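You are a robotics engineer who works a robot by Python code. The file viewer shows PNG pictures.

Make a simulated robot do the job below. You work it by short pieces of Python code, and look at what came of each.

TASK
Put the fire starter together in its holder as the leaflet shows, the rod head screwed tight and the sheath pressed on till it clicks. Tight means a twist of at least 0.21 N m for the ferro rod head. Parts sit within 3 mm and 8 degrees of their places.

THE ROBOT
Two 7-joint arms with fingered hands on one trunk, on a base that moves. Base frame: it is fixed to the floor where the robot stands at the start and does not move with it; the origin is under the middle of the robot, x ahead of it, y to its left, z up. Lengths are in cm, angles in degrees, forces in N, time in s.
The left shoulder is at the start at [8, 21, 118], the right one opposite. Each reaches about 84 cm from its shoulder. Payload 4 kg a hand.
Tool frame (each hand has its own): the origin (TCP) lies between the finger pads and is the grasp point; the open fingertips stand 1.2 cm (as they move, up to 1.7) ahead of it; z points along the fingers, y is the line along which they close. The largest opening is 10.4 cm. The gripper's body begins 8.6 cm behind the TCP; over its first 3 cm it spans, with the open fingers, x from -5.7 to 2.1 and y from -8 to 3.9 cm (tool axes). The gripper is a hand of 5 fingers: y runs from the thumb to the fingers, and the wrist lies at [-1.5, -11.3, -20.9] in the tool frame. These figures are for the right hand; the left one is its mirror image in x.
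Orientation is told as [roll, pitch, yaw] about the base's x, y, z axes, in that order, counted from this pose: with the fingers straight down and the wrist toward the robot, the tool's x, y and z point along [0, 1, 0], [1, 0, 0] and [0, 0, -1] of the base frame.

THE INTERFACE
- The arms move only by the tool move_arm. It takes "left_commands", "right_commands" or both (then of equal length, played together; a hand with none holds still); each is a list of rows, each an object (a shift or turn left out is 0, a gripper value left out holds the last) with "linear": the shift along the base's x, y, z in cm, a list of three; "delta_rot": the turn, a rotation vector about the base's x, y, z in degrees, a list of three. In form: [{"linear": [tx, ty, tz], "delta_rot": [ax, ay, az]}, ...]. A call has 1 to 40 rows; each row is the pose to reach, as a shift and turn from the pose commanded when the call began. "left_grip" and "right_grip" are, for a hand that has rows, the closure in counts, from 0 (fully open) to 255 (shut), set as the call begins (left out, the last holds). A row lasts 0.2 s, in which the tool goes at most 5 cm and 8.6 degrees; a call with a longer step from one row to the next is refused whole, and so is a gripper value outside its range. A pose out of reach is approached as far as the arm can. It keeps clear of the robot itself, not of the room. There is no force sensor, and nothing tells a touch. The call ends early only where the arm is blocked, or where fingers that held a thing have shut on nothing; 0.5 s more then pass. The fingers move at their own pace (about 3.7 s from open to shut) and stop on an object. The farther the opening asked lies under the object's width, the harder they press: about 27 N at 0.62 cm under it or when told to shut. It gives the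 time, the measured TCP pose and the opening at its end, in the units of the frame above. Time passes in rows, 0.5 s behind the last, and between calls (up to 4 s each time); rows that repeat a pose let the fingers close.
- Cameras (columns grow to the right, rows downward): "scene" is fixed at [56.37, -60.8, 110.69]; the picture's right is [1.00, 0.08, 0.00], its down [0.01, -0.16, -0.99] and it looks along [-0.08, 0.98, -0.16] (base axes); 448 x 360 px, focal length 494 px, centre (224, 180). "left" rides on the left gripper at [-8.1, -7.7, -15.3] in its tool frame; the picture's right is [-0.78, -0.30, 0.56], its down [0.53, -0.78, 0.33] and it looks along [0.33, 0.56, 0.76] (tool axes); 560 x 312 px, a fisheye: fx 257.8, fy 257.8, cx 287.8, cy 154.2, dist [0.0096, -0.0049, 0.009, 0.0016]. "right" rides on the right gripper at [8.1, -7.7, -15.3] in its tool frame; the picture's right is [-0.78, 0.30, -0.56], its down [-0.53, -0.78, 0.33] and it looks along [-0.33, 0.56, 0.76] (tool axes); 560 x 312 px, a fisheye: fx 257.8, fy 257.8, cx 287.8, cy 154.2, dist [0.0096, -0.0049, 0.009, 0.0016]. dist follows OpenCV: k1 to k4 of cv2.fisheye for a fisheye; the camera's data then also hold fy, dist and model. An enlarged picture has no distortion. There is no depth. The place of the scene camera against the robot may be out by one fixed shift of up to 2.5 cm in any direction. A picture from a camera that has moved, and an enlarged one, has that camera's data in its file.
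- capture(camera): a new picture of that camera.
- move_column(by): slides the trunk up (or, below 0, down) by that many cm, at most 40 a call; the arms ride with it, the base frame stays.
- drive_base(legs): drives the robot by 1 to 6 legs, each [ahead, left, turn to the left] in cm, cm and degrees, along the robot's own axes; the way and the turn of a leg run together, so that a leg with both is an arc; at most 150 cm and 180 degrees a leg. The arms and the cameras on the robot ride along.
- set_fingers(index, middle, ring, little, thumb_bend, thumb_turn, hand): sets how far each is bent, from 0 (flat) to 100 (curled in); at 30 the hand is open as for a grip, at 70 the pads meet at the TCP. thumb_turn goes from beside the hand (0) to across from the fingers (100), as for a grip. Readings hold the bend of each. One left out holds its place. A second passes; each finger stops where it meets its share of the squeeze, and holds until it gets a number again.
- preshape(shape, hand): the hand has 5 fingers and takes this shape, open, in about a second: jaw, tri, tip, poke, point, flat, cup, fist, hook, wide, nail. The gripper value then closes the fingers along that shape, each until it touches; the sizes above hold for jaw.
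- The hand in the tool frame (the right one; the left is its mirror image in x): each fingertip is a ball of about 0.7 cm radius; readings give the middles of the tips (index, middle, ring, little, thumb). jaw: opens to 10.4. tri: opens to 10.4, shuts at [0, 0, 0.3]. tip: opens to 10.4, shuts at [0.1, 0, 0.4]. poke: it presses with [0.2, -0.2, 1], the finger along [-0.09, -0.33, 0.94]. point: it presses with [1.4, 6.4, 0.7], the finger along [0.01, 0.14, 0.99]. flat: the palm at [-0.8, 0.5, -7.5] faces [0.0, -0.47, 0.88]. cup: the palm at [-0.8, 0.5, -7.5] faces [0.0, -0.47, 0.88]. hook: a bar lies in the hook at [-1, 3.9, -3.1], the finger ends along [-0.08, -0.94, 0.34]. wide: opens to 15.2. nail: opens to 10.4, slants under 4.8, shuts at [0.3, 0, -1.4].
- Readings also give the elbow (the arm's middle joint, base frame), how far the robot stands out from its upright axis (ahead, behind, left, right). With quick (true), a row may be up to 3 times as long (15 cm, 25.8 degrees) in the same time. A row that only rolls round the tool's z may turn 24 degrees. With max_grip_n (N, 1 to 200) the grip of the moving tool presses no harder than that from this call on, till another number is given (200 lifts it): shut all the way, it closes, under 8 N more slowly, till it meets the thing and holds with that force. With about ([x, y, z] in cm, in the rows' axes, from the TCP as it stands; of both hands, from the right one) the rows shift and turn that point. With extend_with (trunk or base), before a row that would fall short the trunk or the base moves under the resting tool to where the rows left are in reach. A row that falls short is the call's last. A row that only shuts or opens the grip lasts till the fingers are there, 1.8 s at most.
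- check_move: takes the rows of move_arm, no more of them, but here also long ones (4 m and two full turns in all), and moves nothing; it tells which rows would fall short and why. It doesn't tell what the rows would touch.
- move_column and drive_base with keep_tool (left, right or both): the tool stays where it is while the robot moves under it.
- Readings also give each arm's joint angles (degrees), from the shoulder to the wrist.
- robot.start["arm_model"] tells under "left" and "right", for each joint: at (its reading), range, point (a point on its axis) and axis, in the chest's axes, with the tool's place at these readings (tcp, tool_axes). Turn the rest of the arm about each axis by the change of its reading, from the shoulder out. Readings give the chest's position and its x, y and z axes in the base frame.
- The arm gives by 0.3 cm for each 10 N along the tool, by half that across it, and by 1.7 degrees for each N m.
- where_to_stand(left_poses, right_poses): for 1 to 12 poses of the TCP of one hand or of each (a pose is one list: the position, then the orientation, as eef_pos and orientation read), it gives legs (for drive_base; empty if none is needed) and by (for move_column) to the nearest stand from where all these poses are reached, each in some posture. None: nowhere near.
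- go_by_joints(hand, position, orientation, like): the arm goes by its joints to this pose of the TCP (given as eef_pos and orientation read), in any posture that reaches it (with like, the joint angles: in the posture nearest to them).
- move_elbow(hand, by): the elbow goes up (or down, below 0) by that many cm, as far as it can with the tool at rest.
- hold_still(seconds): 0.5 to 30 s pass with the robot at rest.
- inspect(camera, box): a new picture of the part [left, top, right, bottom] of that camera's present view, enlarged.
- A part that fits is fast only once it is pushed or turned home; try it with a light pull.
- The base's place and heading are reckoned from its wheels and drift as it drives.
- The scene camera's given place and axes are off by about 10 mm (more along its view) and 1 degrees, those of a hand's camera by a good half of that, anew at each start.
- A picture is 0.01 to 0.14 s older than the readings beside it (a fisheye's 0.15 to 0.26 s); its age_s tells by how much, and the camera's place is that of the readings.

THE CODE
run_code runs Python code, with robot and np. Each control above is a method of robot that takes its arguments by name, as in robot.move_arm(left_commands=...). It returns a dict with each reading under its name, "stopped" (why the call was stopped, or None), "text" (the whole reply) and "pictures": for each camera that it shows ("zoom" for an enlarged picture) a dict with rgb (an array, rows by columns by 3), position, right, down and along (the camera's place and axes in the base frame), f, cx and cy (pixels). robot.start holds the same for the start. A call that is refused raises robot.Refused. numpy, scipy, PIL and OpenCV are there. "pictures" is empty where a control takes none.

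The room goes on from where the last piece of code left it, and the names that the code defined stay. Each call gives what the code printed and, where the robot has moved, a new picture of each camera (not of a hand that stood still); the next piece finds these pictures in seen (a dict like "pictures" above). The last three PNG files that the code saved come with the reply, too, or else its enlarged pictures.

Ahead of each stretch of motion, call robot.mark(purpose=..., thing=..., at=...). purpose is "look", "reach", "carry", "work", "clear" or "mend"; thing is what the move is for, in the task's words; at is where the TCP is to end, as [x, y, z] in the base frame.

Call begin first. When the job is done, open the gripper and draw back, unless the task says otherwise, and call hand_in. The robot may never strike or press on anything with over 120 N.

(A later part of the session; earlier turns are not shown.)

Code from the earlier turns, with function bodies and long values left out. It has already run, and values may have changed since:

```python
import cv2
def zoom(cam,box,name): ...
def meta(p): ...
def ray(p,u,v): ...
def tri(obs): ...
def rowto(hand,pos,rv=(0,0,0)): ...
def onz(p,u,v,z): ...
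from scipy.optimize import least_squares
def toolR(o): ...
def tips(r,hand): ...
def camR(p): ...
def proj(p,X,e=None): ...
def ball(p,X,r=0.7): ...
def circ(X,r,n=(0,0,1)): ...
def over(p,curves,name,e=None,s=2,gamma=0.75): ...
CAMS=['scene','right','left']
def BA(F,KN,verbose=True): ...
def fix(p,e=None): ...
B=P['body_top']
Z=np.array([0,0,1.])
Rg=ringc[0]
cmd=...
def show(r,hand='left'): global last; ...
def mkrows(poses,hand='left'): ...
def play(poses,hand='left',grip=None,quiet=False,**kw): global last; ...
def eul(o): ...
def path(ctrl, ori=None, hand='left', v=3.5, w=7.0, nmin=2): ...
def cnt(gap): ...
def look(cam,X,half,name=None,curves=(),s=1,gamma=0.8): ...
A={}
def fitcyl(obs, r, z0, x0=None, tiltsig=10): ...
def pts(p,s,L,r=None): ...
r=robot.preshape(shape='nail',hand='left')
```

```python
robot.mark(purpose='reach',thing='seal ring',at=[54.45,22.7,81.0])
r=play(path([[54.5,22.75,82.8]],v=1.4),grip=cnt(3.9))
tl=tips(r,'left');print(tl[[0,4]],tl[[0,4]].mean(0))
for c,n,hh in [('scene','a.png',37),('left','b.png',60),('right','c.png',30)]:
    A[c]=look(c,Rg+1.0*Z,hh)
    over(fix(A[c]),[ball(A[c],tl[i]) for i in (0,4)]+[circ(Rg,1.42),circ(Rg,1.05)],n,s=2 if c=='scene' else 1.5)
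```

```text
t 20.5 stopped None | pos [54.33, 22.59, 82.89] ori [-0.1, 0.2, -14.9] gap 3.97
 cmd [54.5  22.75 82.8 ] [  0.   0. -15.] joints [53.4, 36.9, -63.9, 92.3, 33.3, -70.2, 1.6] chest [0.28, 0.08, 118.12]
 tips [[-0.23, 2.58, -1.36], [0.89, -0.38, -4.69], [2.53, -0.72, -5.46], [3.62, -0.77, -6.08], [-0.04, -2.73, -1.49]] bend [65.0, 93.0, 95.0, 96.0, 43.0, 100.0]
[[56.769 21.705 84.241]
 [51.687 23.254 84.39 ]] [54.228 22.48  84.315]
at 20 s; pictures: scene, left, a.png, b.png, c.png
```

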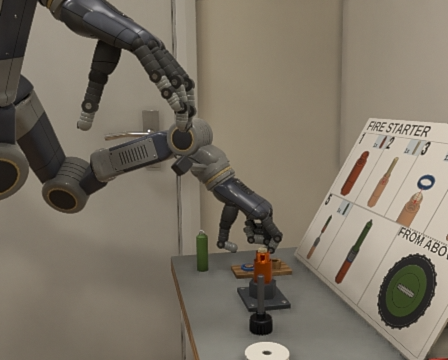

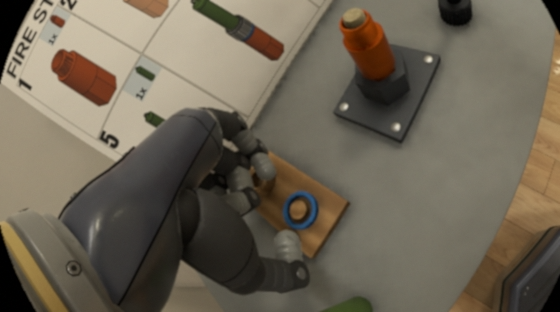

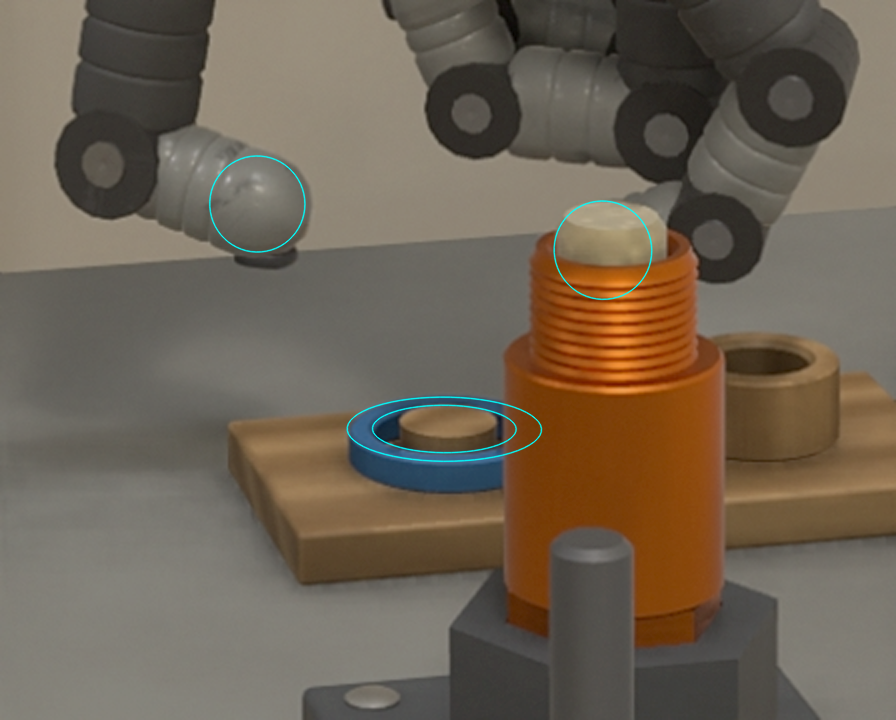

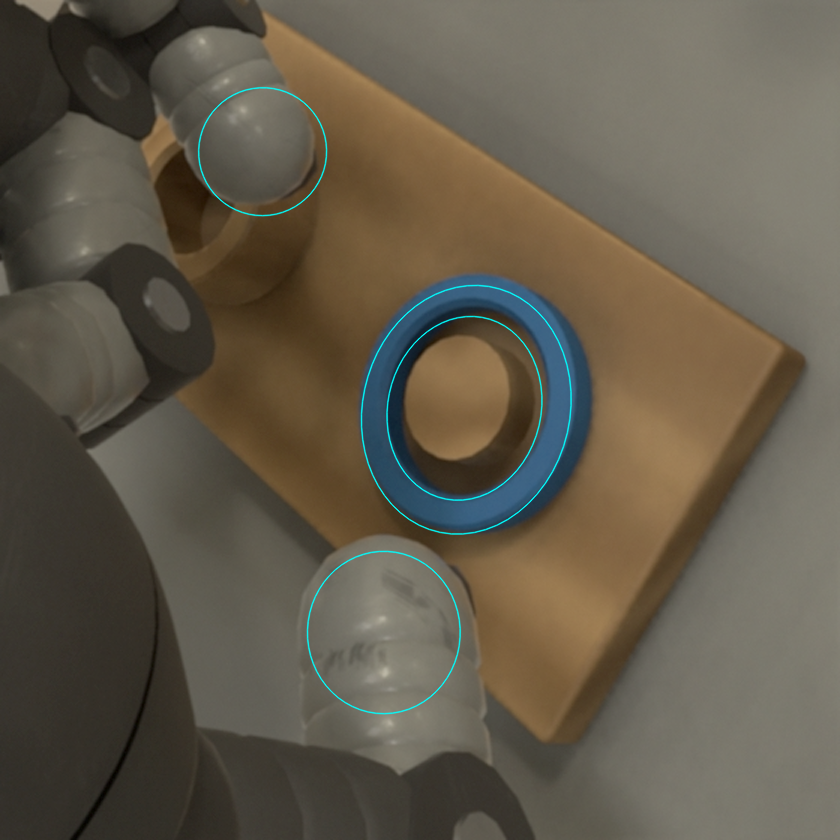

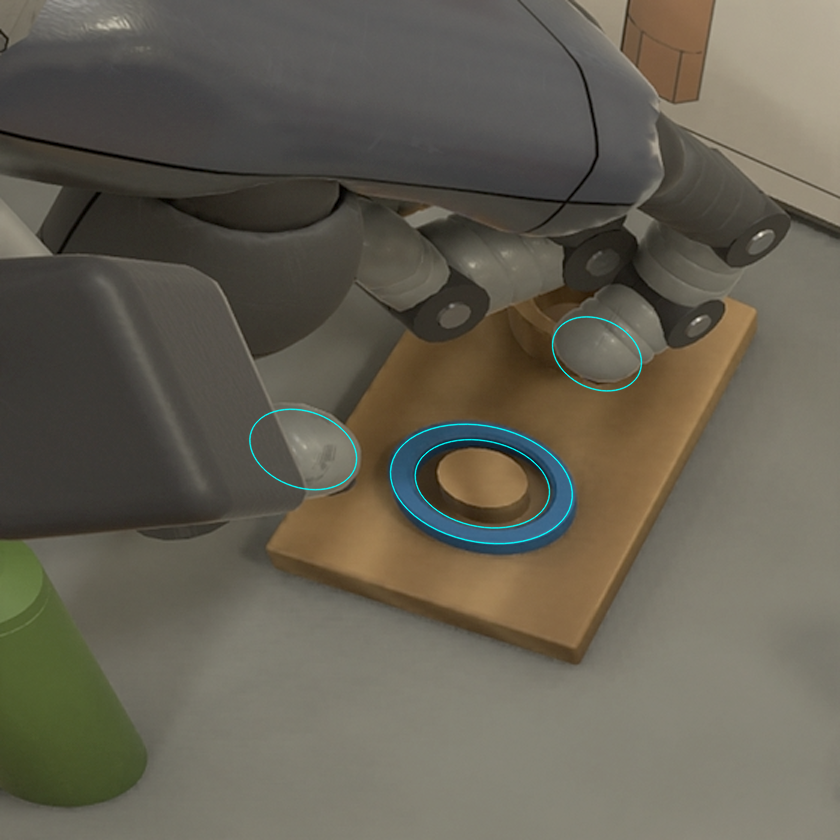

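```python
def T(sc=None,le=None,ri=None,ss=2,sh=1.5):
    o=[]
    if sc is not None:o+=pts(A['scene'],ss,[sc])
    if le is not None:o+=pts(A['left'],sh,[le])
    if ri is not None:o+=pts(A['right'],sh,[ri])
    return tri(o)
print('mid pip',T((665,134),None,(601,261)))
print('mid dip',T((471,113),(166,305),(455,315)))
print('idx dip',T((713,239),(107,70),(697,324)))
print('idx pip',T((791,97),None,(761,241)))
print('idx tip',T(None,(252,146),(596,350)))
print('thumb tip',T((258,202),(387,630),(305,447)))
print('ring',T((445,429),(468,402),(482,483)))
print('board c1',T((298,543),(782,346),(578,648)),'c2',T((229,423),(541,740),(267,549)))
for z in [81.8,81.95,82.1]: print('socket',onz(fix(A['scene']),755/2,360/2,z))
o,d=ray(fix(A['scene']),266/2,268/2);print('nail bottom',o+d*(22.9-o[1])/d[1])
```

```text
mid pip (array([57.663, 22.15 , 85.858]), [0.01, 0.01])
mid dip (array([54.861, 22.744, 85.979]), [0.03, 0.04, 0.03])
idx dip (array([58.508, 21.682, 84.617]), [0.24, 0.86, 0.74])
idx pip (array([59.418, 20.225, 86.976]), [0.01, 0.01])
idx tip (array([56.643, 21.631, 84.576]), [0.01, 0.01])
thumb tip (array([51.692, 23.231, 84.426]), [0.0, 0.04, 0.04])
ring (array([54.441, 22.507, 81.243]), [0.01, 0.05, 0.05])
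board c1 (array([52.533, 19.367, 80.649]), [0.06, 0.05, 0.05]) c2 (array([51.168, 24.146, 80.718]), [0.0, 0.05, 0.05])
socket [58.991 24.217 81.8  ]
socket [58.983 23.764 81.95 ]
socket [58.975 23.312 82.1  ]
nail bottom [51.825 22.9   83.526]
at 20 s; pictures: none, as the robot has not moved
```

```python
q=fix(A['left'])
i_=onz(q,252/1.5,146/1.5,84.25);t_=onz(q,387/1.5,630/1.5,84.4);rg_=onz(q,468/1.5,402/1.5,81.23)
print(i_,t_,(i_+t_)/2,rg_)
r=play(path([[54.67,22.8,82],[54.67,22.8,80.0]],v=1.0))
tl=tips(r,'left');print(tl[[0,4]],tl[[0,4]].mean(0))
for c,n,hh in [('scene','a.png',37),('left','b.png',60),('right','c.png',30)]:
    A[c]=look(c,Rg+0.5*Z,hh)
    over(fix(A[c]),[circ(Rg,1.05)],n,s=2 if c=='scene' else 1.5)
```

```text
[56.927 21.771 84.25 ] [51.669 23.215 84.4  ] [54.298 22.493 84.325] [54.439 22.456 81.23 ]
t 22.0 stopped None | pos [54.48, 22.67, 80.21] ori [-0.1, 0.0, -14.9] gap 4.01
 cmd [54.67 22.8  80.  ] [  0.   0. -15.] joints [53.7, 34.2, -64.8, 89.0, 31.7, -65.9, -0.4] chest [0.26, 0.19, 118.17]
 tips [[-0.23, 2.58, -1.36], [0.89, -0.38, -4.69], [2.53, -0.72, -5.46], [3.62, -0.77, -6.08], [-0.04, -2.73, -1.49]] bend [66.0, 93.0, 95.0, 96.0, 43.0, 100.0]
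[[56.915 21.787 81.57 ]
 [51.832 23.336 81.7  ]] [54.373 22.561 81.635]
at 22 s; pictures: scene, left, a.png, b.png, c.png
```

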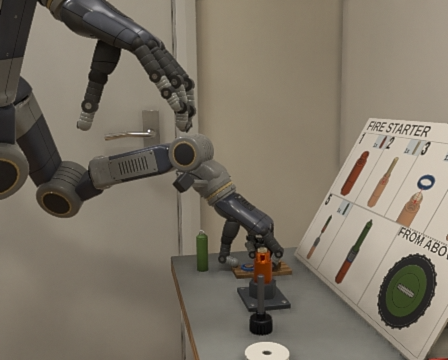

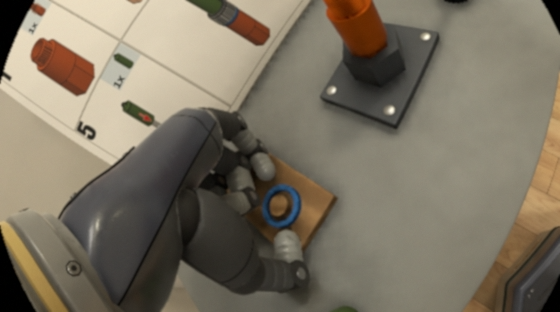

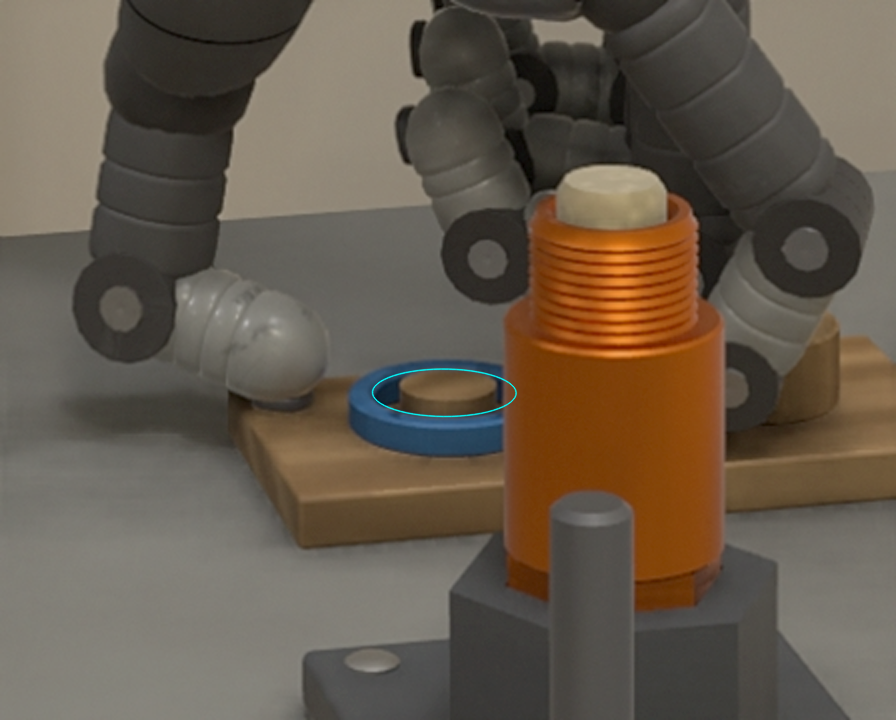

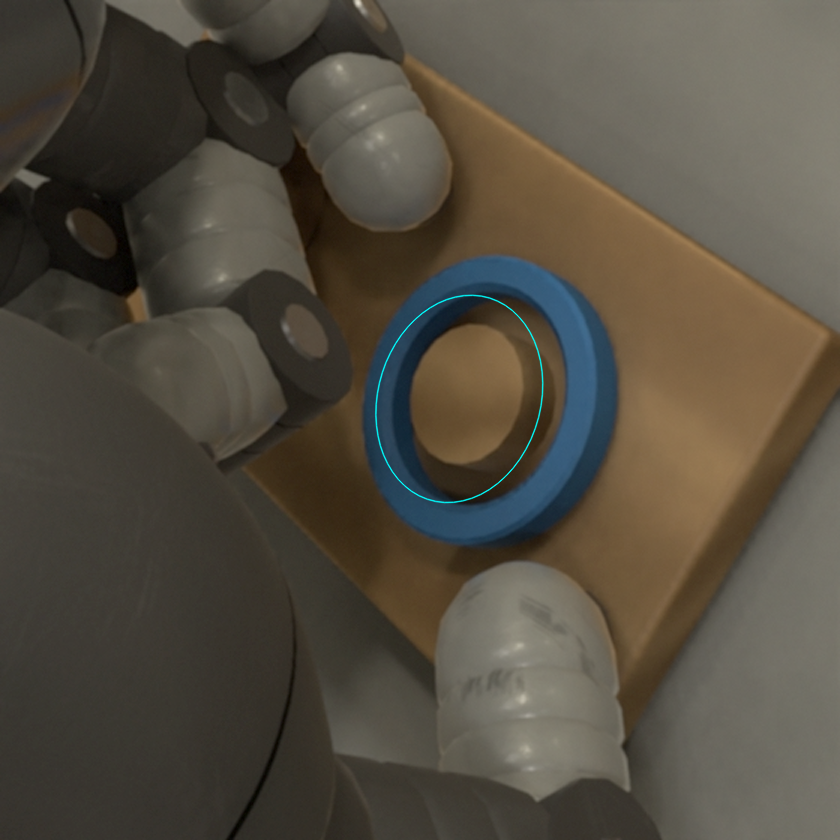

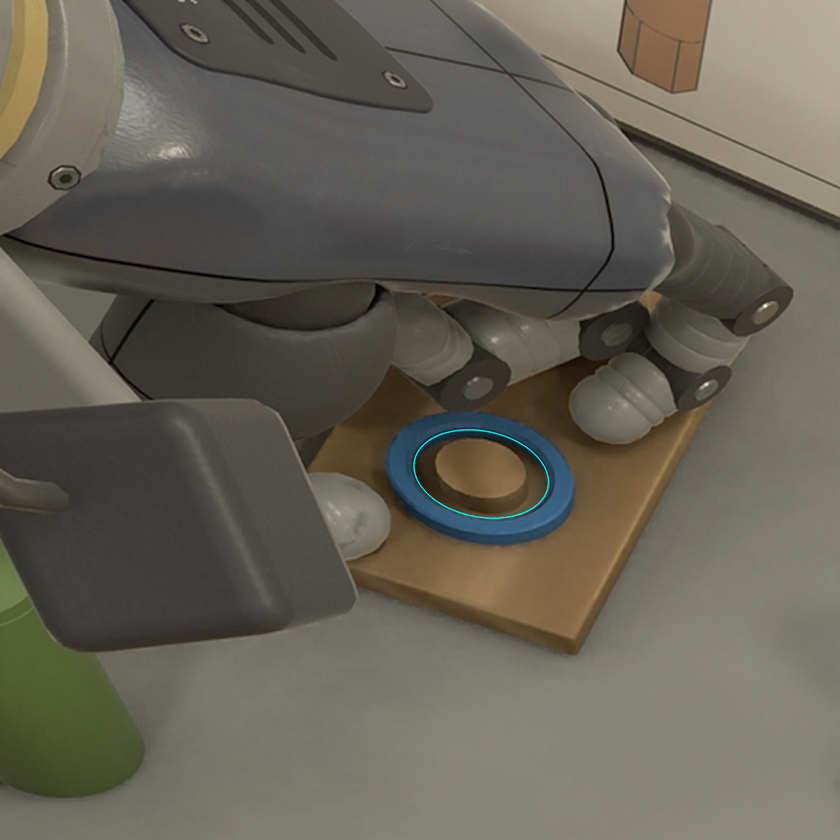

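```python
p_=cmd['left'][0]-0.05*Z
r=play([(p_,cmd['left'][1])],grip=255,max_grip_n=5)
for c,n,hh in [('scene','a.png',37),('left','b.png',60),('right','c.png',30)]:
    A[c]=look(c,Rg+0.5*Z,hh)
    over(fix(A[c]),[],n,s=2 if c=='scene' else 1.5)
```

```text
t 23.5 stopped None | pos [54.52, 22.6, 80.23] ori [-0.1, 0.1, -14.9] gap 2.39
 cmd [54.67 22.8  79.95] [  0.   0. -15.] joints [53.7, 34.2, -64.8, 89.0, 31.7, -66.0, -0.4] chest [0.22, 0.19, 118.17]
 tips [[-0.32, 1.86, -1.46], [0.88, -0.32, -5.21], [2.45, -0.69, -6.0], [3.63, -0.71, -6.6], [-0.22, -2.08, -1.46]] bend [72.0, 96.0, 98.0, 99.0, 50.0, 100.0]
at 23 s; pictures: scene, left, a.png, b.png, c.png
```

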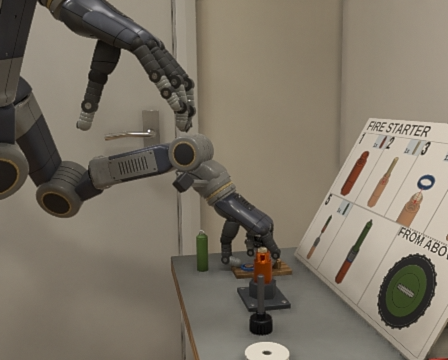

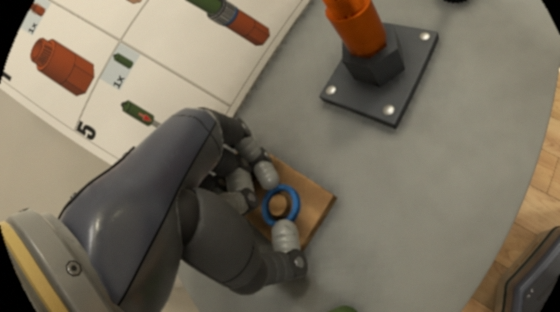

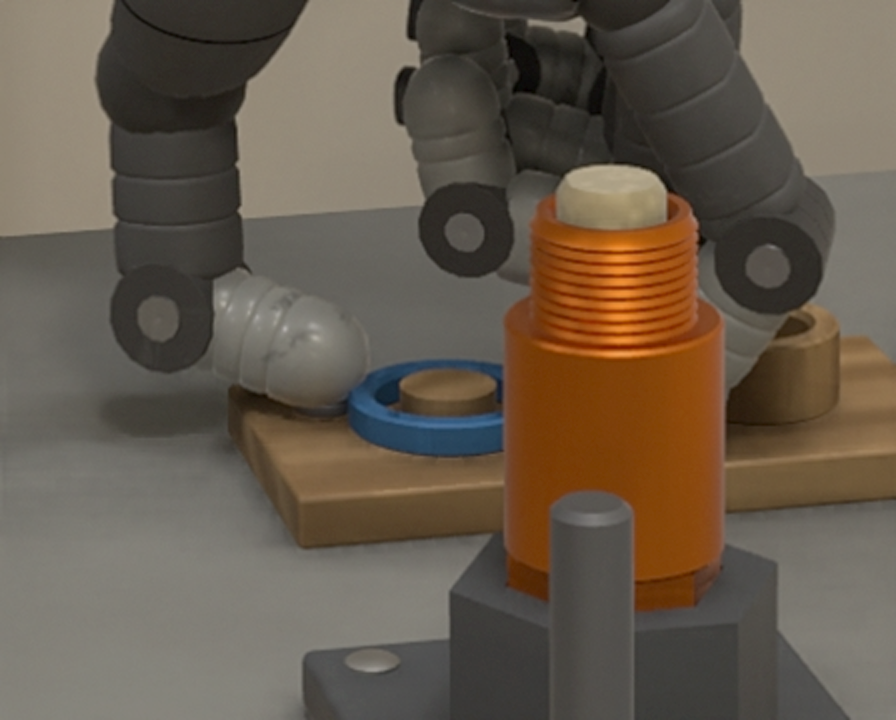

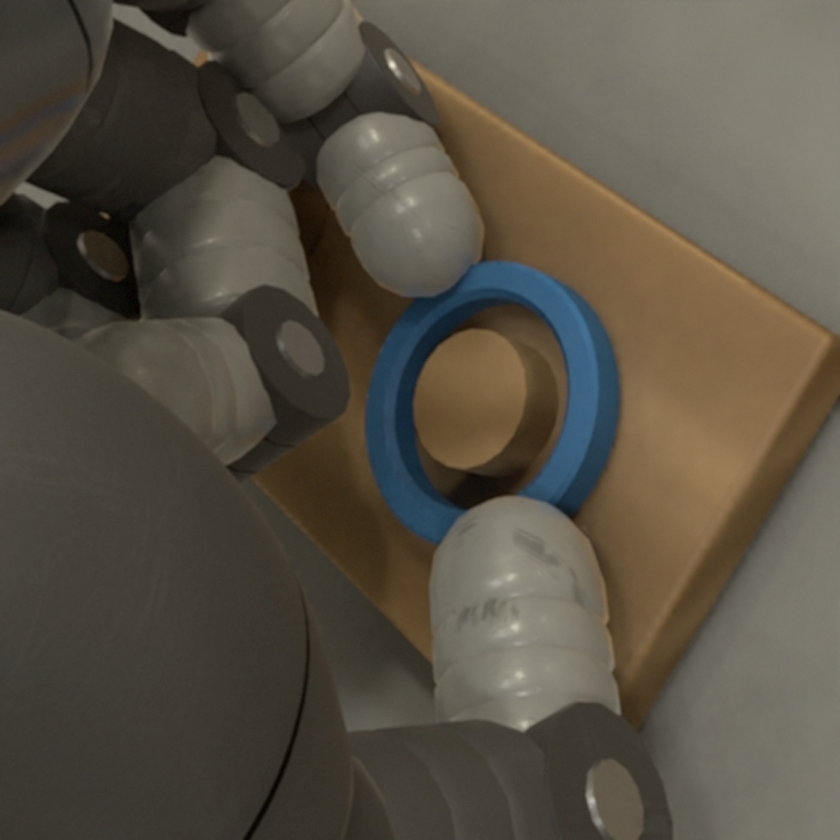

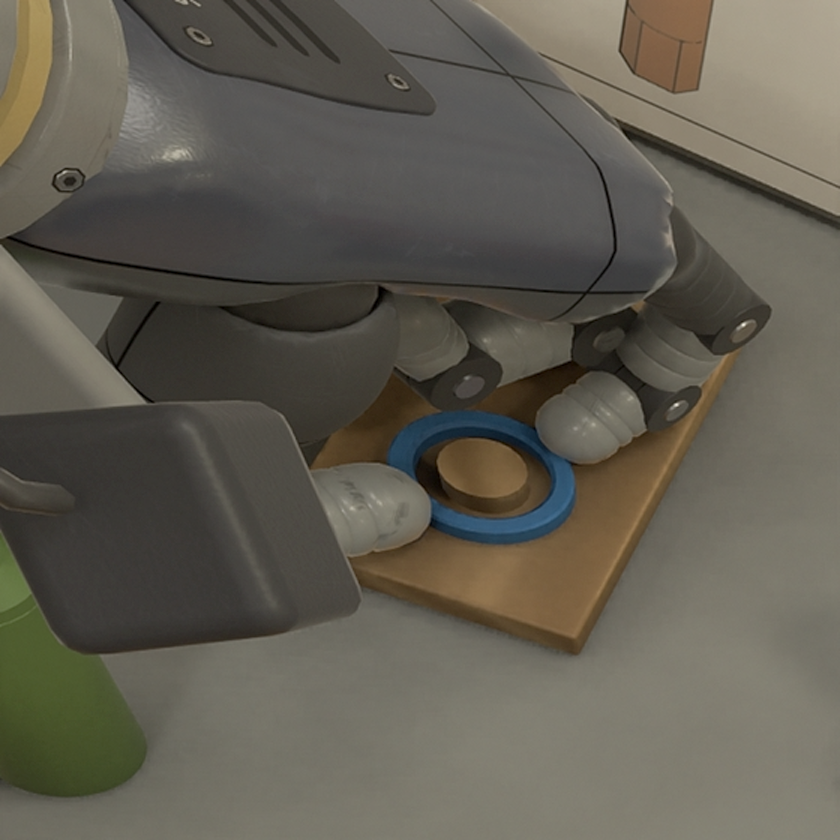

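```python
robot.mark(purpose='carry',thing='seal ring',at=[57.2,11.0,85.9])
p_,R_=cmd['left']
r=play([(p_+Z*k,R_) for k in (0.6,1.4,2.2,3.0)])
for c,n,hh in [('scene','a.png',37),('left','b.png',60),('right','c.png',30)]:
    A[c]=look(c,Rg+3*Z,hh)
    over(fix(A[c]),[],n,s=2 if c=='scene' else 1.5)
```

```text
t 24.7 stopped None | pos [54.56, 22.65, 83.09] ori [-0.1, 0.1, -14.9] gap 2.29
 cmd [54.67 22.8  82.95] [  0.   0. -15.] joints [53.3, 37.7, -64.1, 92.0, 33.8, -70.2, 2.1] chest [0.29, 0.21, 118.12]
 tips [[-0.24, 1.83, -1.38], [0.86, -0.17, -5.64], [2.5, -0.6, -6.43], [3.73, -0.6, -6.86], [-0.21, -1.98, -1.53]] bend [71.0, 100.0, 100.0, 100.0, 50.0, 100.0]
at 25 s; pictures: scene, left, a.png, b.png, c.png
```

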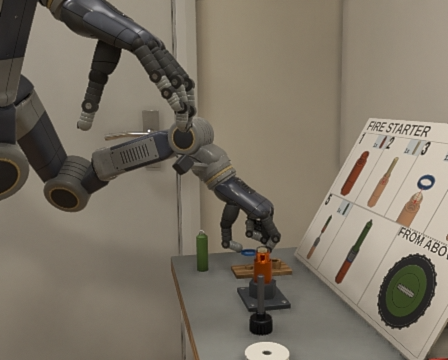

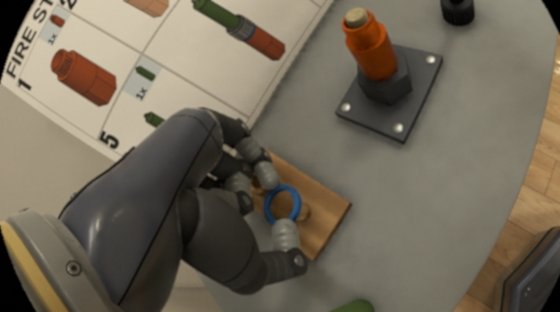

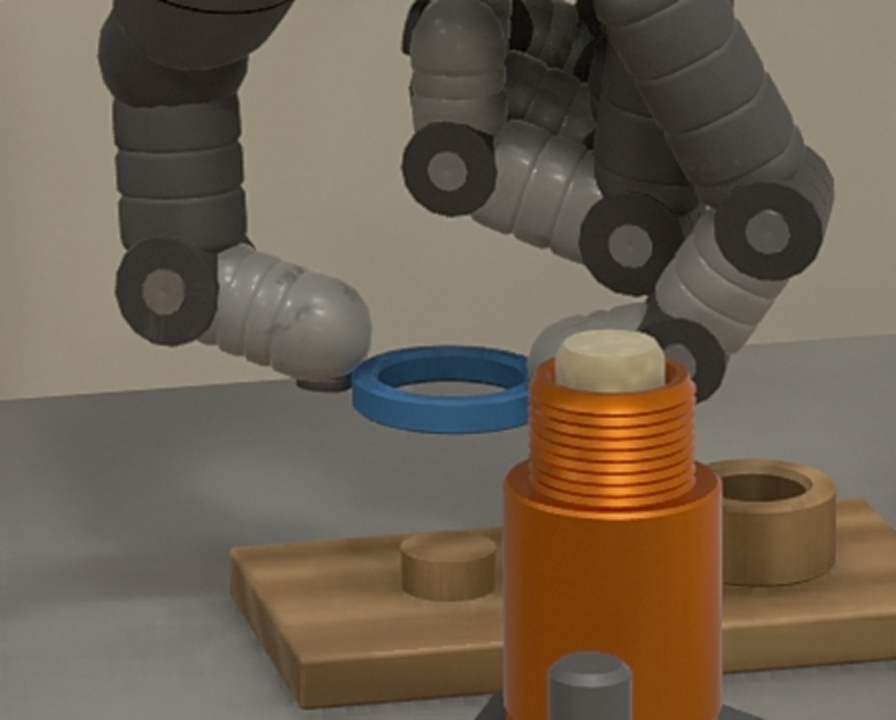

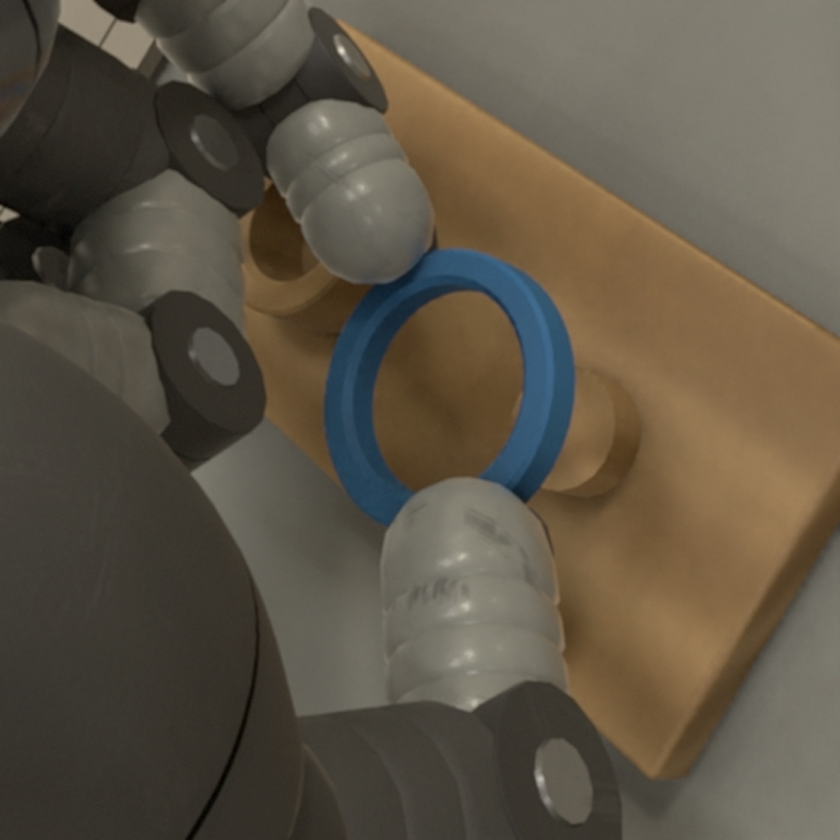

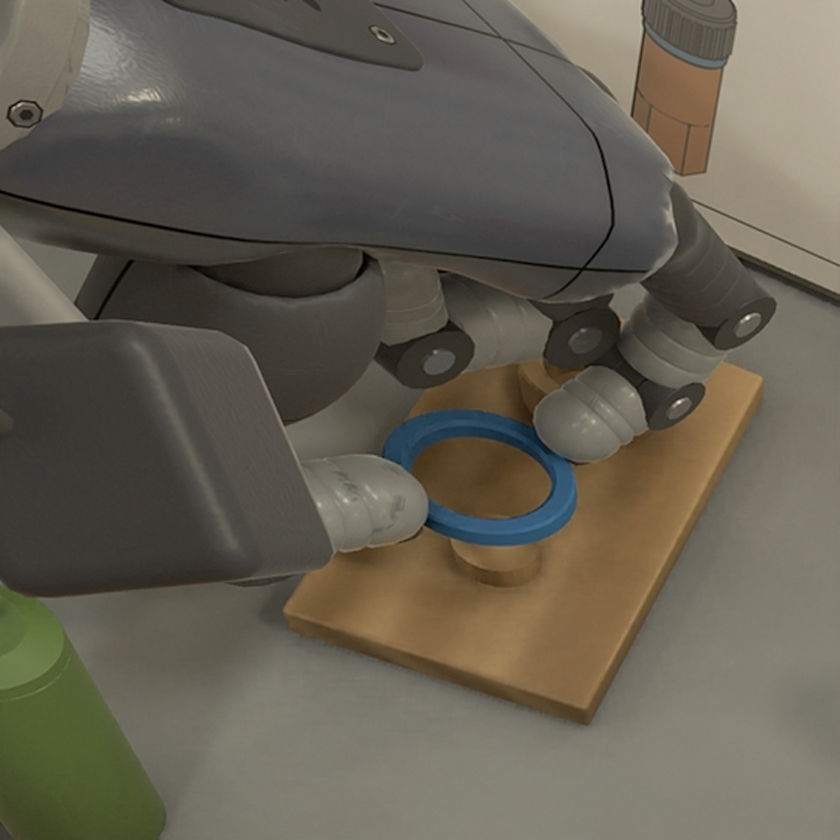

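```python
h=np.array([57.2,11.0,87.8])
r=play(path([[54.67,22.8,90],[*h[:2],92],h],v=2.6))
for c,n,hh in [('scene','a.png',37),('left','b.png',45),('right','c.png',25)]:
    A[c]=look(c,B+0.5*Z,hh)
    over(fix(A[c]),[circ(B-1.45*Z,1.37),circ(B+1.35*Z,1.05)],n,s=2 if c=='scene' else 1.5)
```

```text
t 27.2 stopped None | pos [56.91, 10.86, 87.85] ori [-0.1, 0.1, -14.9] gap 2.29
 cmd [57.2 11.  87.8] [  0.   0. -15.] joints [30.5, 47.5, -61.2, 89.6, 29.1, -76.4, 23.0] chest [0.41, 0.15, 117.94]
 tips [[-0.24, 1.83, -1.38], [0.86, -0.17, -5.64], [2.5, -0.6, -6.43], [3.73, -0.6, -6.86], [-0.21, -1.98, -1.53]] bend [71.0, 100.0, 100.0, 100.0, 50.0, 100.0]
at 27 s; pictures: scene, left, a.png, b.png, c.png
```

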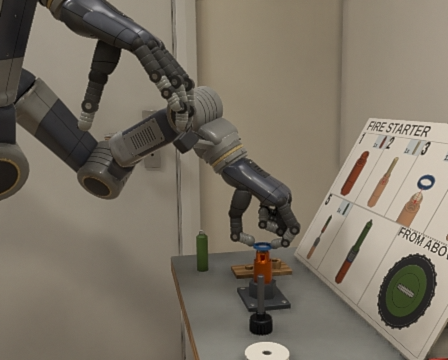

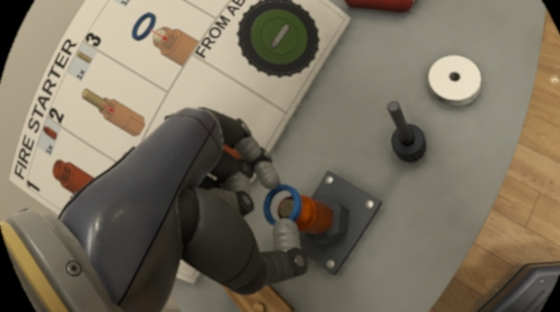

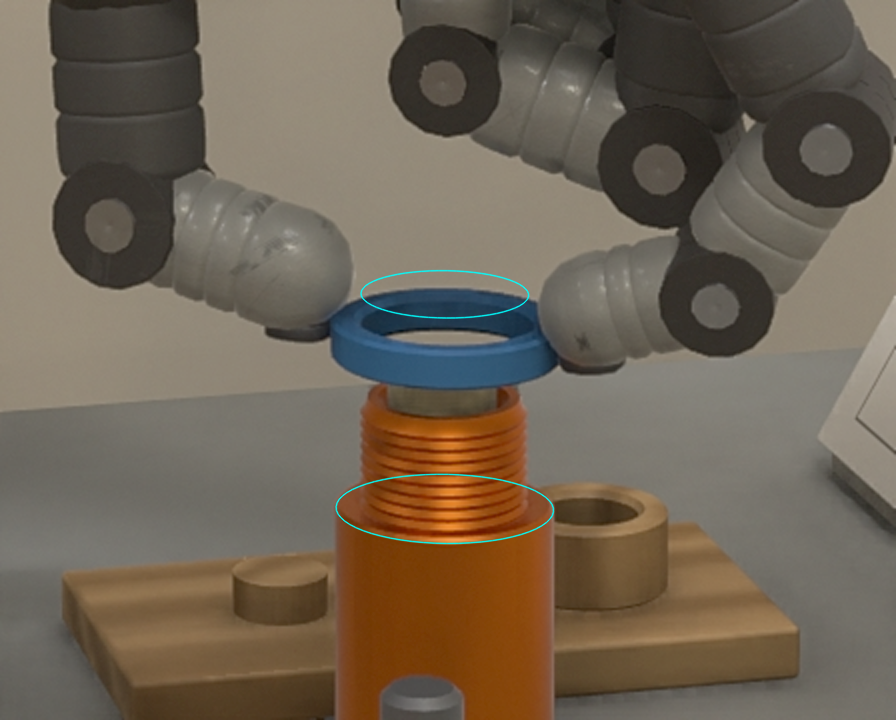

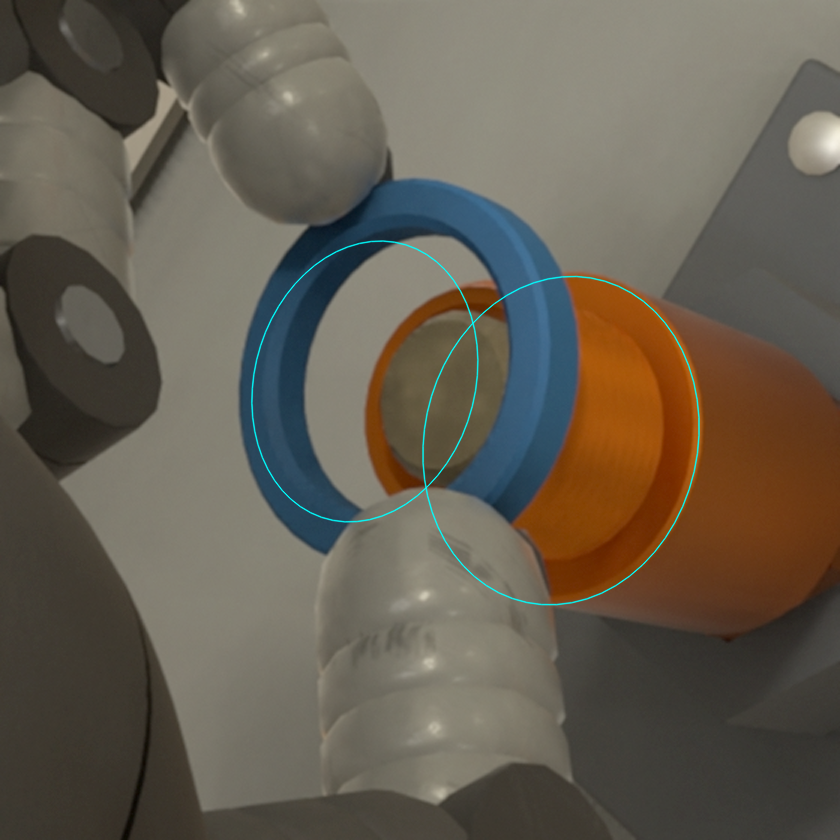

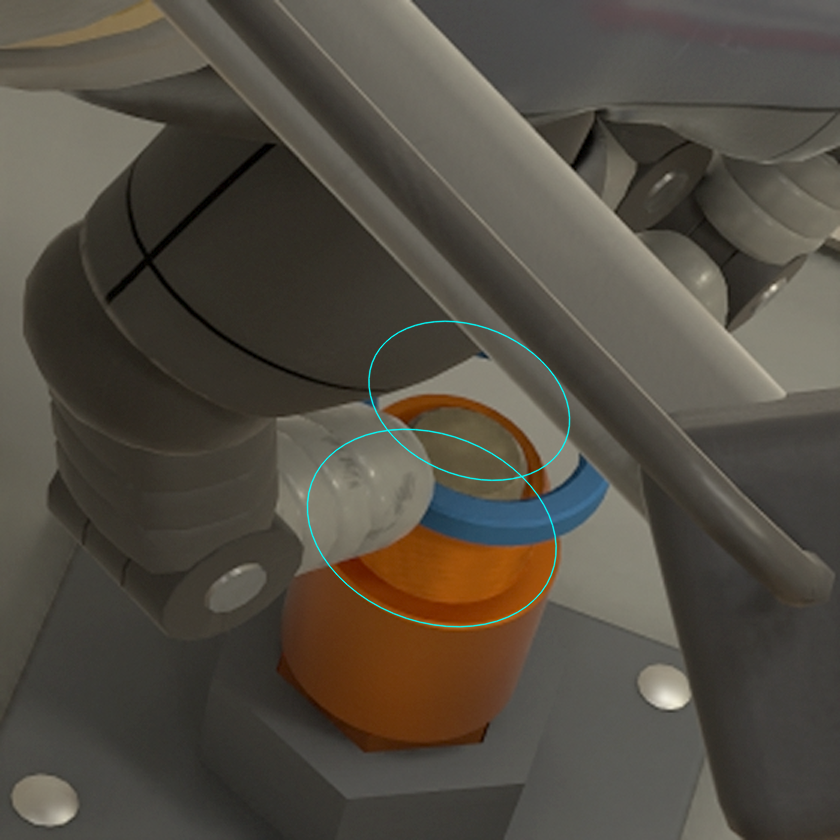

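```python
def edgepts(p,kind,s=3,thr=None):
    im=cv2.resize(p['rgb'],None,fx=s,fy=s,interpolation=cv2.INTER_CUBIC).astype(float)
    im=cv2.GaussianBlur(im,(0,0),s*0.5);r_,g_,b_=im[...,0],im[...,1],im[...,2]
    if kind=='blue': m=(b_-r_)/(b_+r_+10)>(thr or 0.10)
    if kind=='orange': m=((r_-b_)/(r_+b_+10)>(thr or 0.42))&(r_>1.55*g_)
    if kind=='green': m=((g_-r_)/(g_+r_+5)>(thr or 0.04))&((g_-b_)/(g_+b_+5)>0.2)
    cs,_=cv2.findContours(m.astype(np.uint8),cv2.RETR_LIST,cv2.CHAIN_APPROX_NONE)
    cs=[c[:,0,:] for c in cs if len(c)>40*s]
    return (np.concatenate(cs)[::3*s]+0.5)/s
def sdist(poly,Q):
    h=cv2.convexHull(poly.astype(np.float32),returnPoints=False)[:,0];a=poly[h];b=np.roll(a,-1,0)
    e=b-a;L=np.linalg.norm(e,axis=1);k=L>1e-6;a=a[k];n=np.c_[e[k,1],-e[k,0]]/L[k,None]
    if ((poly.mean(0)-a)*n).sum(1).mean()>0:n=-n
    return (Q@n.T-(a*n).sum(1)).max(1)
def axis(x): 
    a=np.array([np.tan(np.radians(x[3])),np.tan(np.radians(x[4])),1]);return a/np.linalg.norm(a)
def rev(x,prof): return [circ(np.array(x[:3])+axis(x)*h,r,axis(x)) for r,h in prof]
def ringres(x,q,Q):
    Ro,Ri,H=x[5:8];c=0.08
    o=sdist(proj(q,np.concatenate(rev(x,[(Ro-c,0),(Ro,c),(Ro,H-c),(Ro-c,H)]))),Q)
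    i=np.max([sdist(proj(q,k),Q) for k in rev(x,[(Ri+c,0),(Ri,c),(Ri,H-c),(Ri+c,H)])],axis=0)
    return np.where(abs(o)<abs(i),o,i)
def fitring(A,x0,cams=CAMS,Q_=None):
    D=[((Q_ or {}).get(c) or fix(A[c]),edgepts(A[c],'blue')) for c in cams]
    f=lambda x:np.concatenate([ringres(x,q,Q) for q,Q in D])
    s=least_squares(f,x0,loss='cauchy',f_scale=4,diff_step=None,x_scale=[.1,.1,.1,3,3,.1,.1,.1])
    s=least_squares(f,s.x,loss='cauchy',f_scale=1,x_scale=[.1,.1,.1,3,3,.1,.1,.1])
    print('ring',s.x,np.median(abs(s.fun)));return s.x
# body registration in each view
def bodyres(q,Q,Bc,sh=(0,0)):
    x=[*Bc,0,0];Q=Q-np.array(sh)
    a=sdist(proj(q,np.concatenate(rev(x,[(1.31,-1.4),(1.38,-1.47),(1.38,-4.3)]))),Q)
    b=sdist(proj(q,np.concatenate(rev(x,[(0.95,0),(1.03,-0.1),(1.03,-1.4)]))),Q)
    return np.minimum(a,b)
def register(p,Bc=None):
    Bc=B if Bc is None else Bc
    q=fix(p);Q=edgepts(p,'orange');Q=Q[abs(bodyres(q,Q,Bc))<20]
    s=least_squares(lambda x:bodyres(q,Q,Bc,x[:2])-x[2],[0,0,0],loss='cauchy',f_scale=4)
    s=least_squares(lambda x:bodyres(q,Q,Bc,x[:2])-x[2],s.x,loss='cauchy',f_scale=1)
    print('reg',p['cam'],s.x,'inl',(abs(s.fun)<1.5).sum(),len(Q))
    q['cx']+=s.x[0];q['cy']+=s.x[1];return q
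Qr={c:register(A[c]) for c in CAMS}
x=fitring(A,[57.02,10.75,88.3,0,0,1.44,1.07,0.5],Q_=Qr)
x2=fitring(A,x,cams=['scene','left'],Q_=Qr)
print(B)
for c,n in zip(CAMS,['a.png','c.png','b.png']):
    over(Qr[c],rev(x,[(x[5],0.08),(x[5],x[7]-0.08),(x[6],x[7]-0.08)])+[circ(B-1.47*Z,1.38),circ(B-0.1*Z,1.03)],n,s=2 if c=='scene' else 1.5)
```

```text
reg scene [-0.216 -1.96  -1.949] inl 116 155
reg right [-0.278  6.768  0.068] inl 52 216
reg left [ 3.908 -6.359 -6.848] inl 81 295
ring [57.165 10.78  88.183  0.108  0.301  1.487  1.112  0.505] 0.4476814637017412
ring [57.165 10.78  88.183  0.025  0.296  1.487  1.111  0.504] 0.3251650743226264
[57.008 10.752 87.709]
at 27 s; pictures: a.png, c.png, b.png
```

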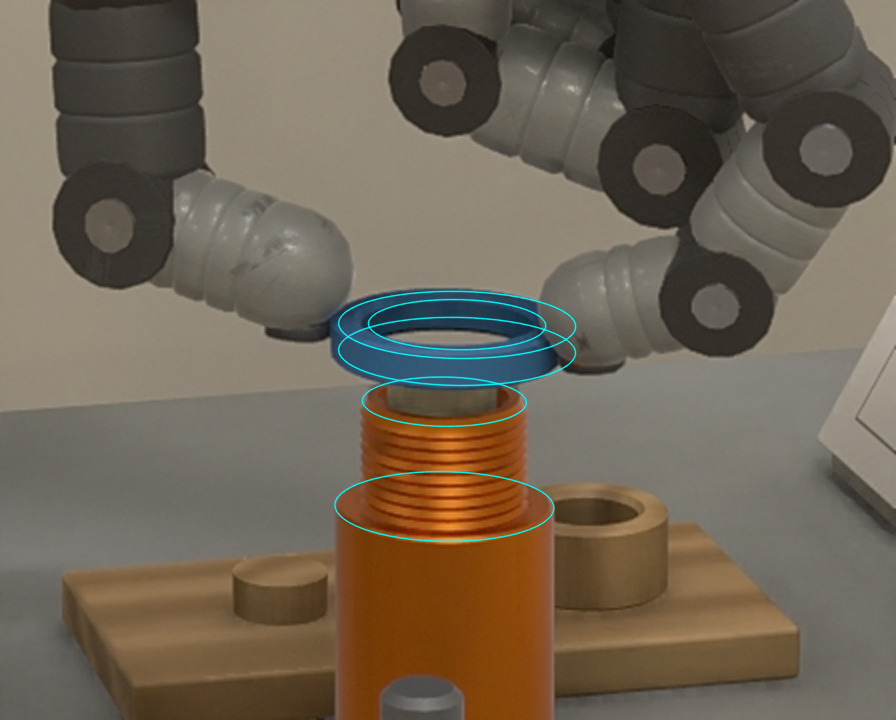

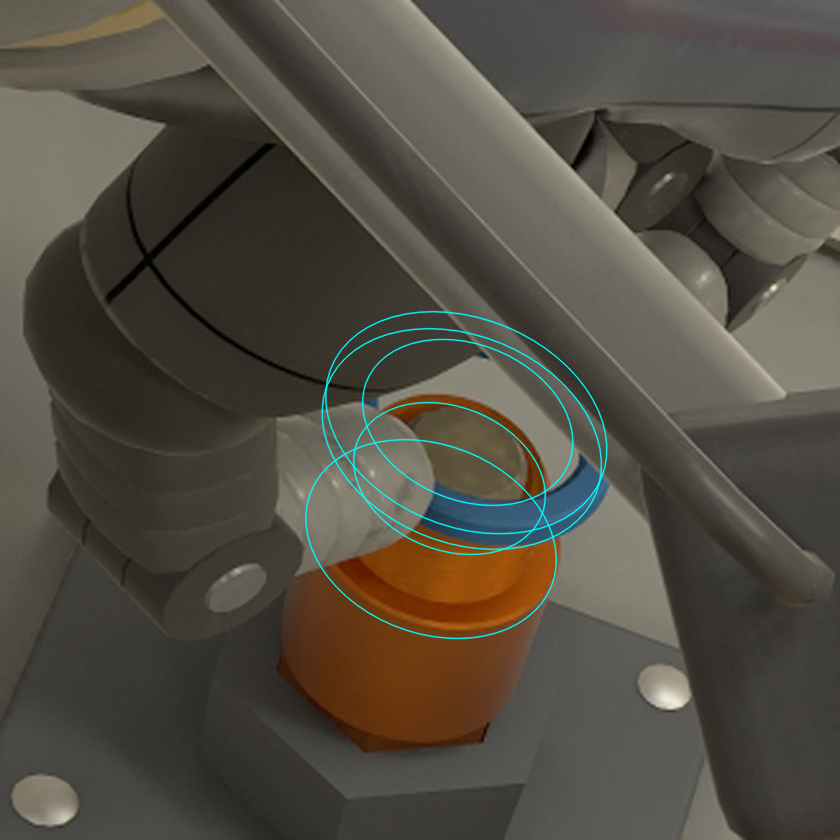

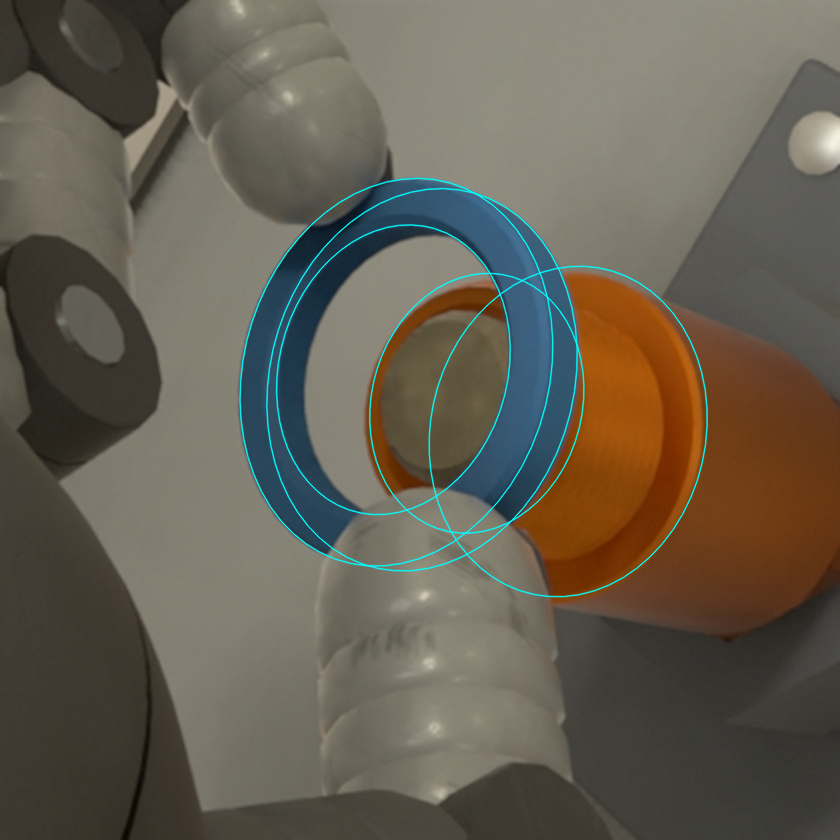

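```python
from scipy.ndimage import map_coordinates, gaussian_filter
def snap(p,Q,rad=5):
    # move rough points to the strongest colour edge nearby
    im=gaussian_filter(p['rgb'].astype(float),(1,1,0))
    gx=np.gradient(im,axis=1);gy=np.gradient(im,axis=0)
    J=[gaussian_filter(a,3) for a in ((gx*gx).sum(2),(gx*gy).sum(2),(gy*gy).sum(2))]
    G=np.sqrt((gx*gx+gy*gy).sum(2));out=[]
    for u,v in Q:
        i,j=min(int(v),G.shape[0]-1),min(int(u),G.shape[1]-1)
        th=0.5*np.arctan2(2*J[1][i,j],J[0][i,j]-J[2][i,j]);t=np.arange(-rad,rad+.01,0.2)
        g=map_coordinates(G,[v-0.5+t*np.sin(th),u-0.5+t*np.cos(th)],order=2,prefilter=False);k=g.argmax()
        out.append([u+t[k]*np.cos(th),v+t[k]*np.sin(th)])
    return np.array(out)
man={'scene':np.array([(335,560),(554,560),(336,680),(552,680),(361,420),(526,420),(345,489),(544,492),(372,389),(517,392)])/2,
'left':np.array([(365,415),(372,462),(380,350),(415,308),(460,286),(590,273),(640,287),(720,322),(770,345),(600,613),(670,627),(700,420)])/1.5,
'right':np.array([(400,400),(440,394),(490,406),(530,440),(560,555),(545,610),(526,680),(283,600),(281,630)])/1.5}
BQ={c:snap(A[c],man[c],2.5) for c in CAMS}
RQ={c:snap(A[c],edgepts(A[c],'blue'),2) for c in CAMS}
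def shifted(p,d):
    q=fix(p);q['position']=q['position']+d;return q
def f(z):
    out=[z[8:]/0.15]
    for i,c in enumerate(CAMS):
        q=shifted(A[c],z[8+3*i:11+3*i])
        out+= [ringres(z[:8],q,RQ[c])]+[bodyres(q,BQ[c],B)]*4
    return np.concatenate(out)
s=least_squares(f,np.r_[57.06,10.75,88.2,0,0,1.47,1.1,0.5,np.zeros(9)],loss='cauchy',f_scale=3)
s=least_squares(f,s.x,loss='cauchy',f_scale=1);print(s.x,B)
x=s.x
for i,(c,n) in enumerate(zip(CAMS,['a.png','c.png','b.png'])):
    q=shifted(A[c],x[8+3*i:11+3*i]);print(c,bodyres(q,BQ[c],B),np.median(abs(ringres(x[:8],q,RQ[c]))))
    over(q,rev(x,[(x[5],0.08),(x[5],x[7]-0.08),(x[6],x[7]-0.08)])+[circ(B-1.47*Z,1.38),circ(B-0.1*Z,1.03)],n,s=2 if c=='scene' else 1.5)
```

```text
[57.049 10.636 88.378 -0.062  0.382  1.467  1.088  0.516  0.006 -0.045  0.127  0.153  0.096 -0.23   0.013  0.038 -0.034] [57.008 10.752 87.709]
scene [-1.419  0.698  0.234  0.896  0.055 -0.587  4.245  7.532  4.751  4.015] 0.37262811923829986
right [-0.592  0.269  0.722 -0.443 -0.163 -0.333  1.272  1.243 -0.13 ] 0.22312259087931352
left [  0.264  -0.585   0.208  -0.858  -2.97    0.02   -0.45    0.471   0.512   0.178  -0.263 -63.832] 0.1971931848077304
at 27 s; pictures: a.png, c.png, b.png
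```

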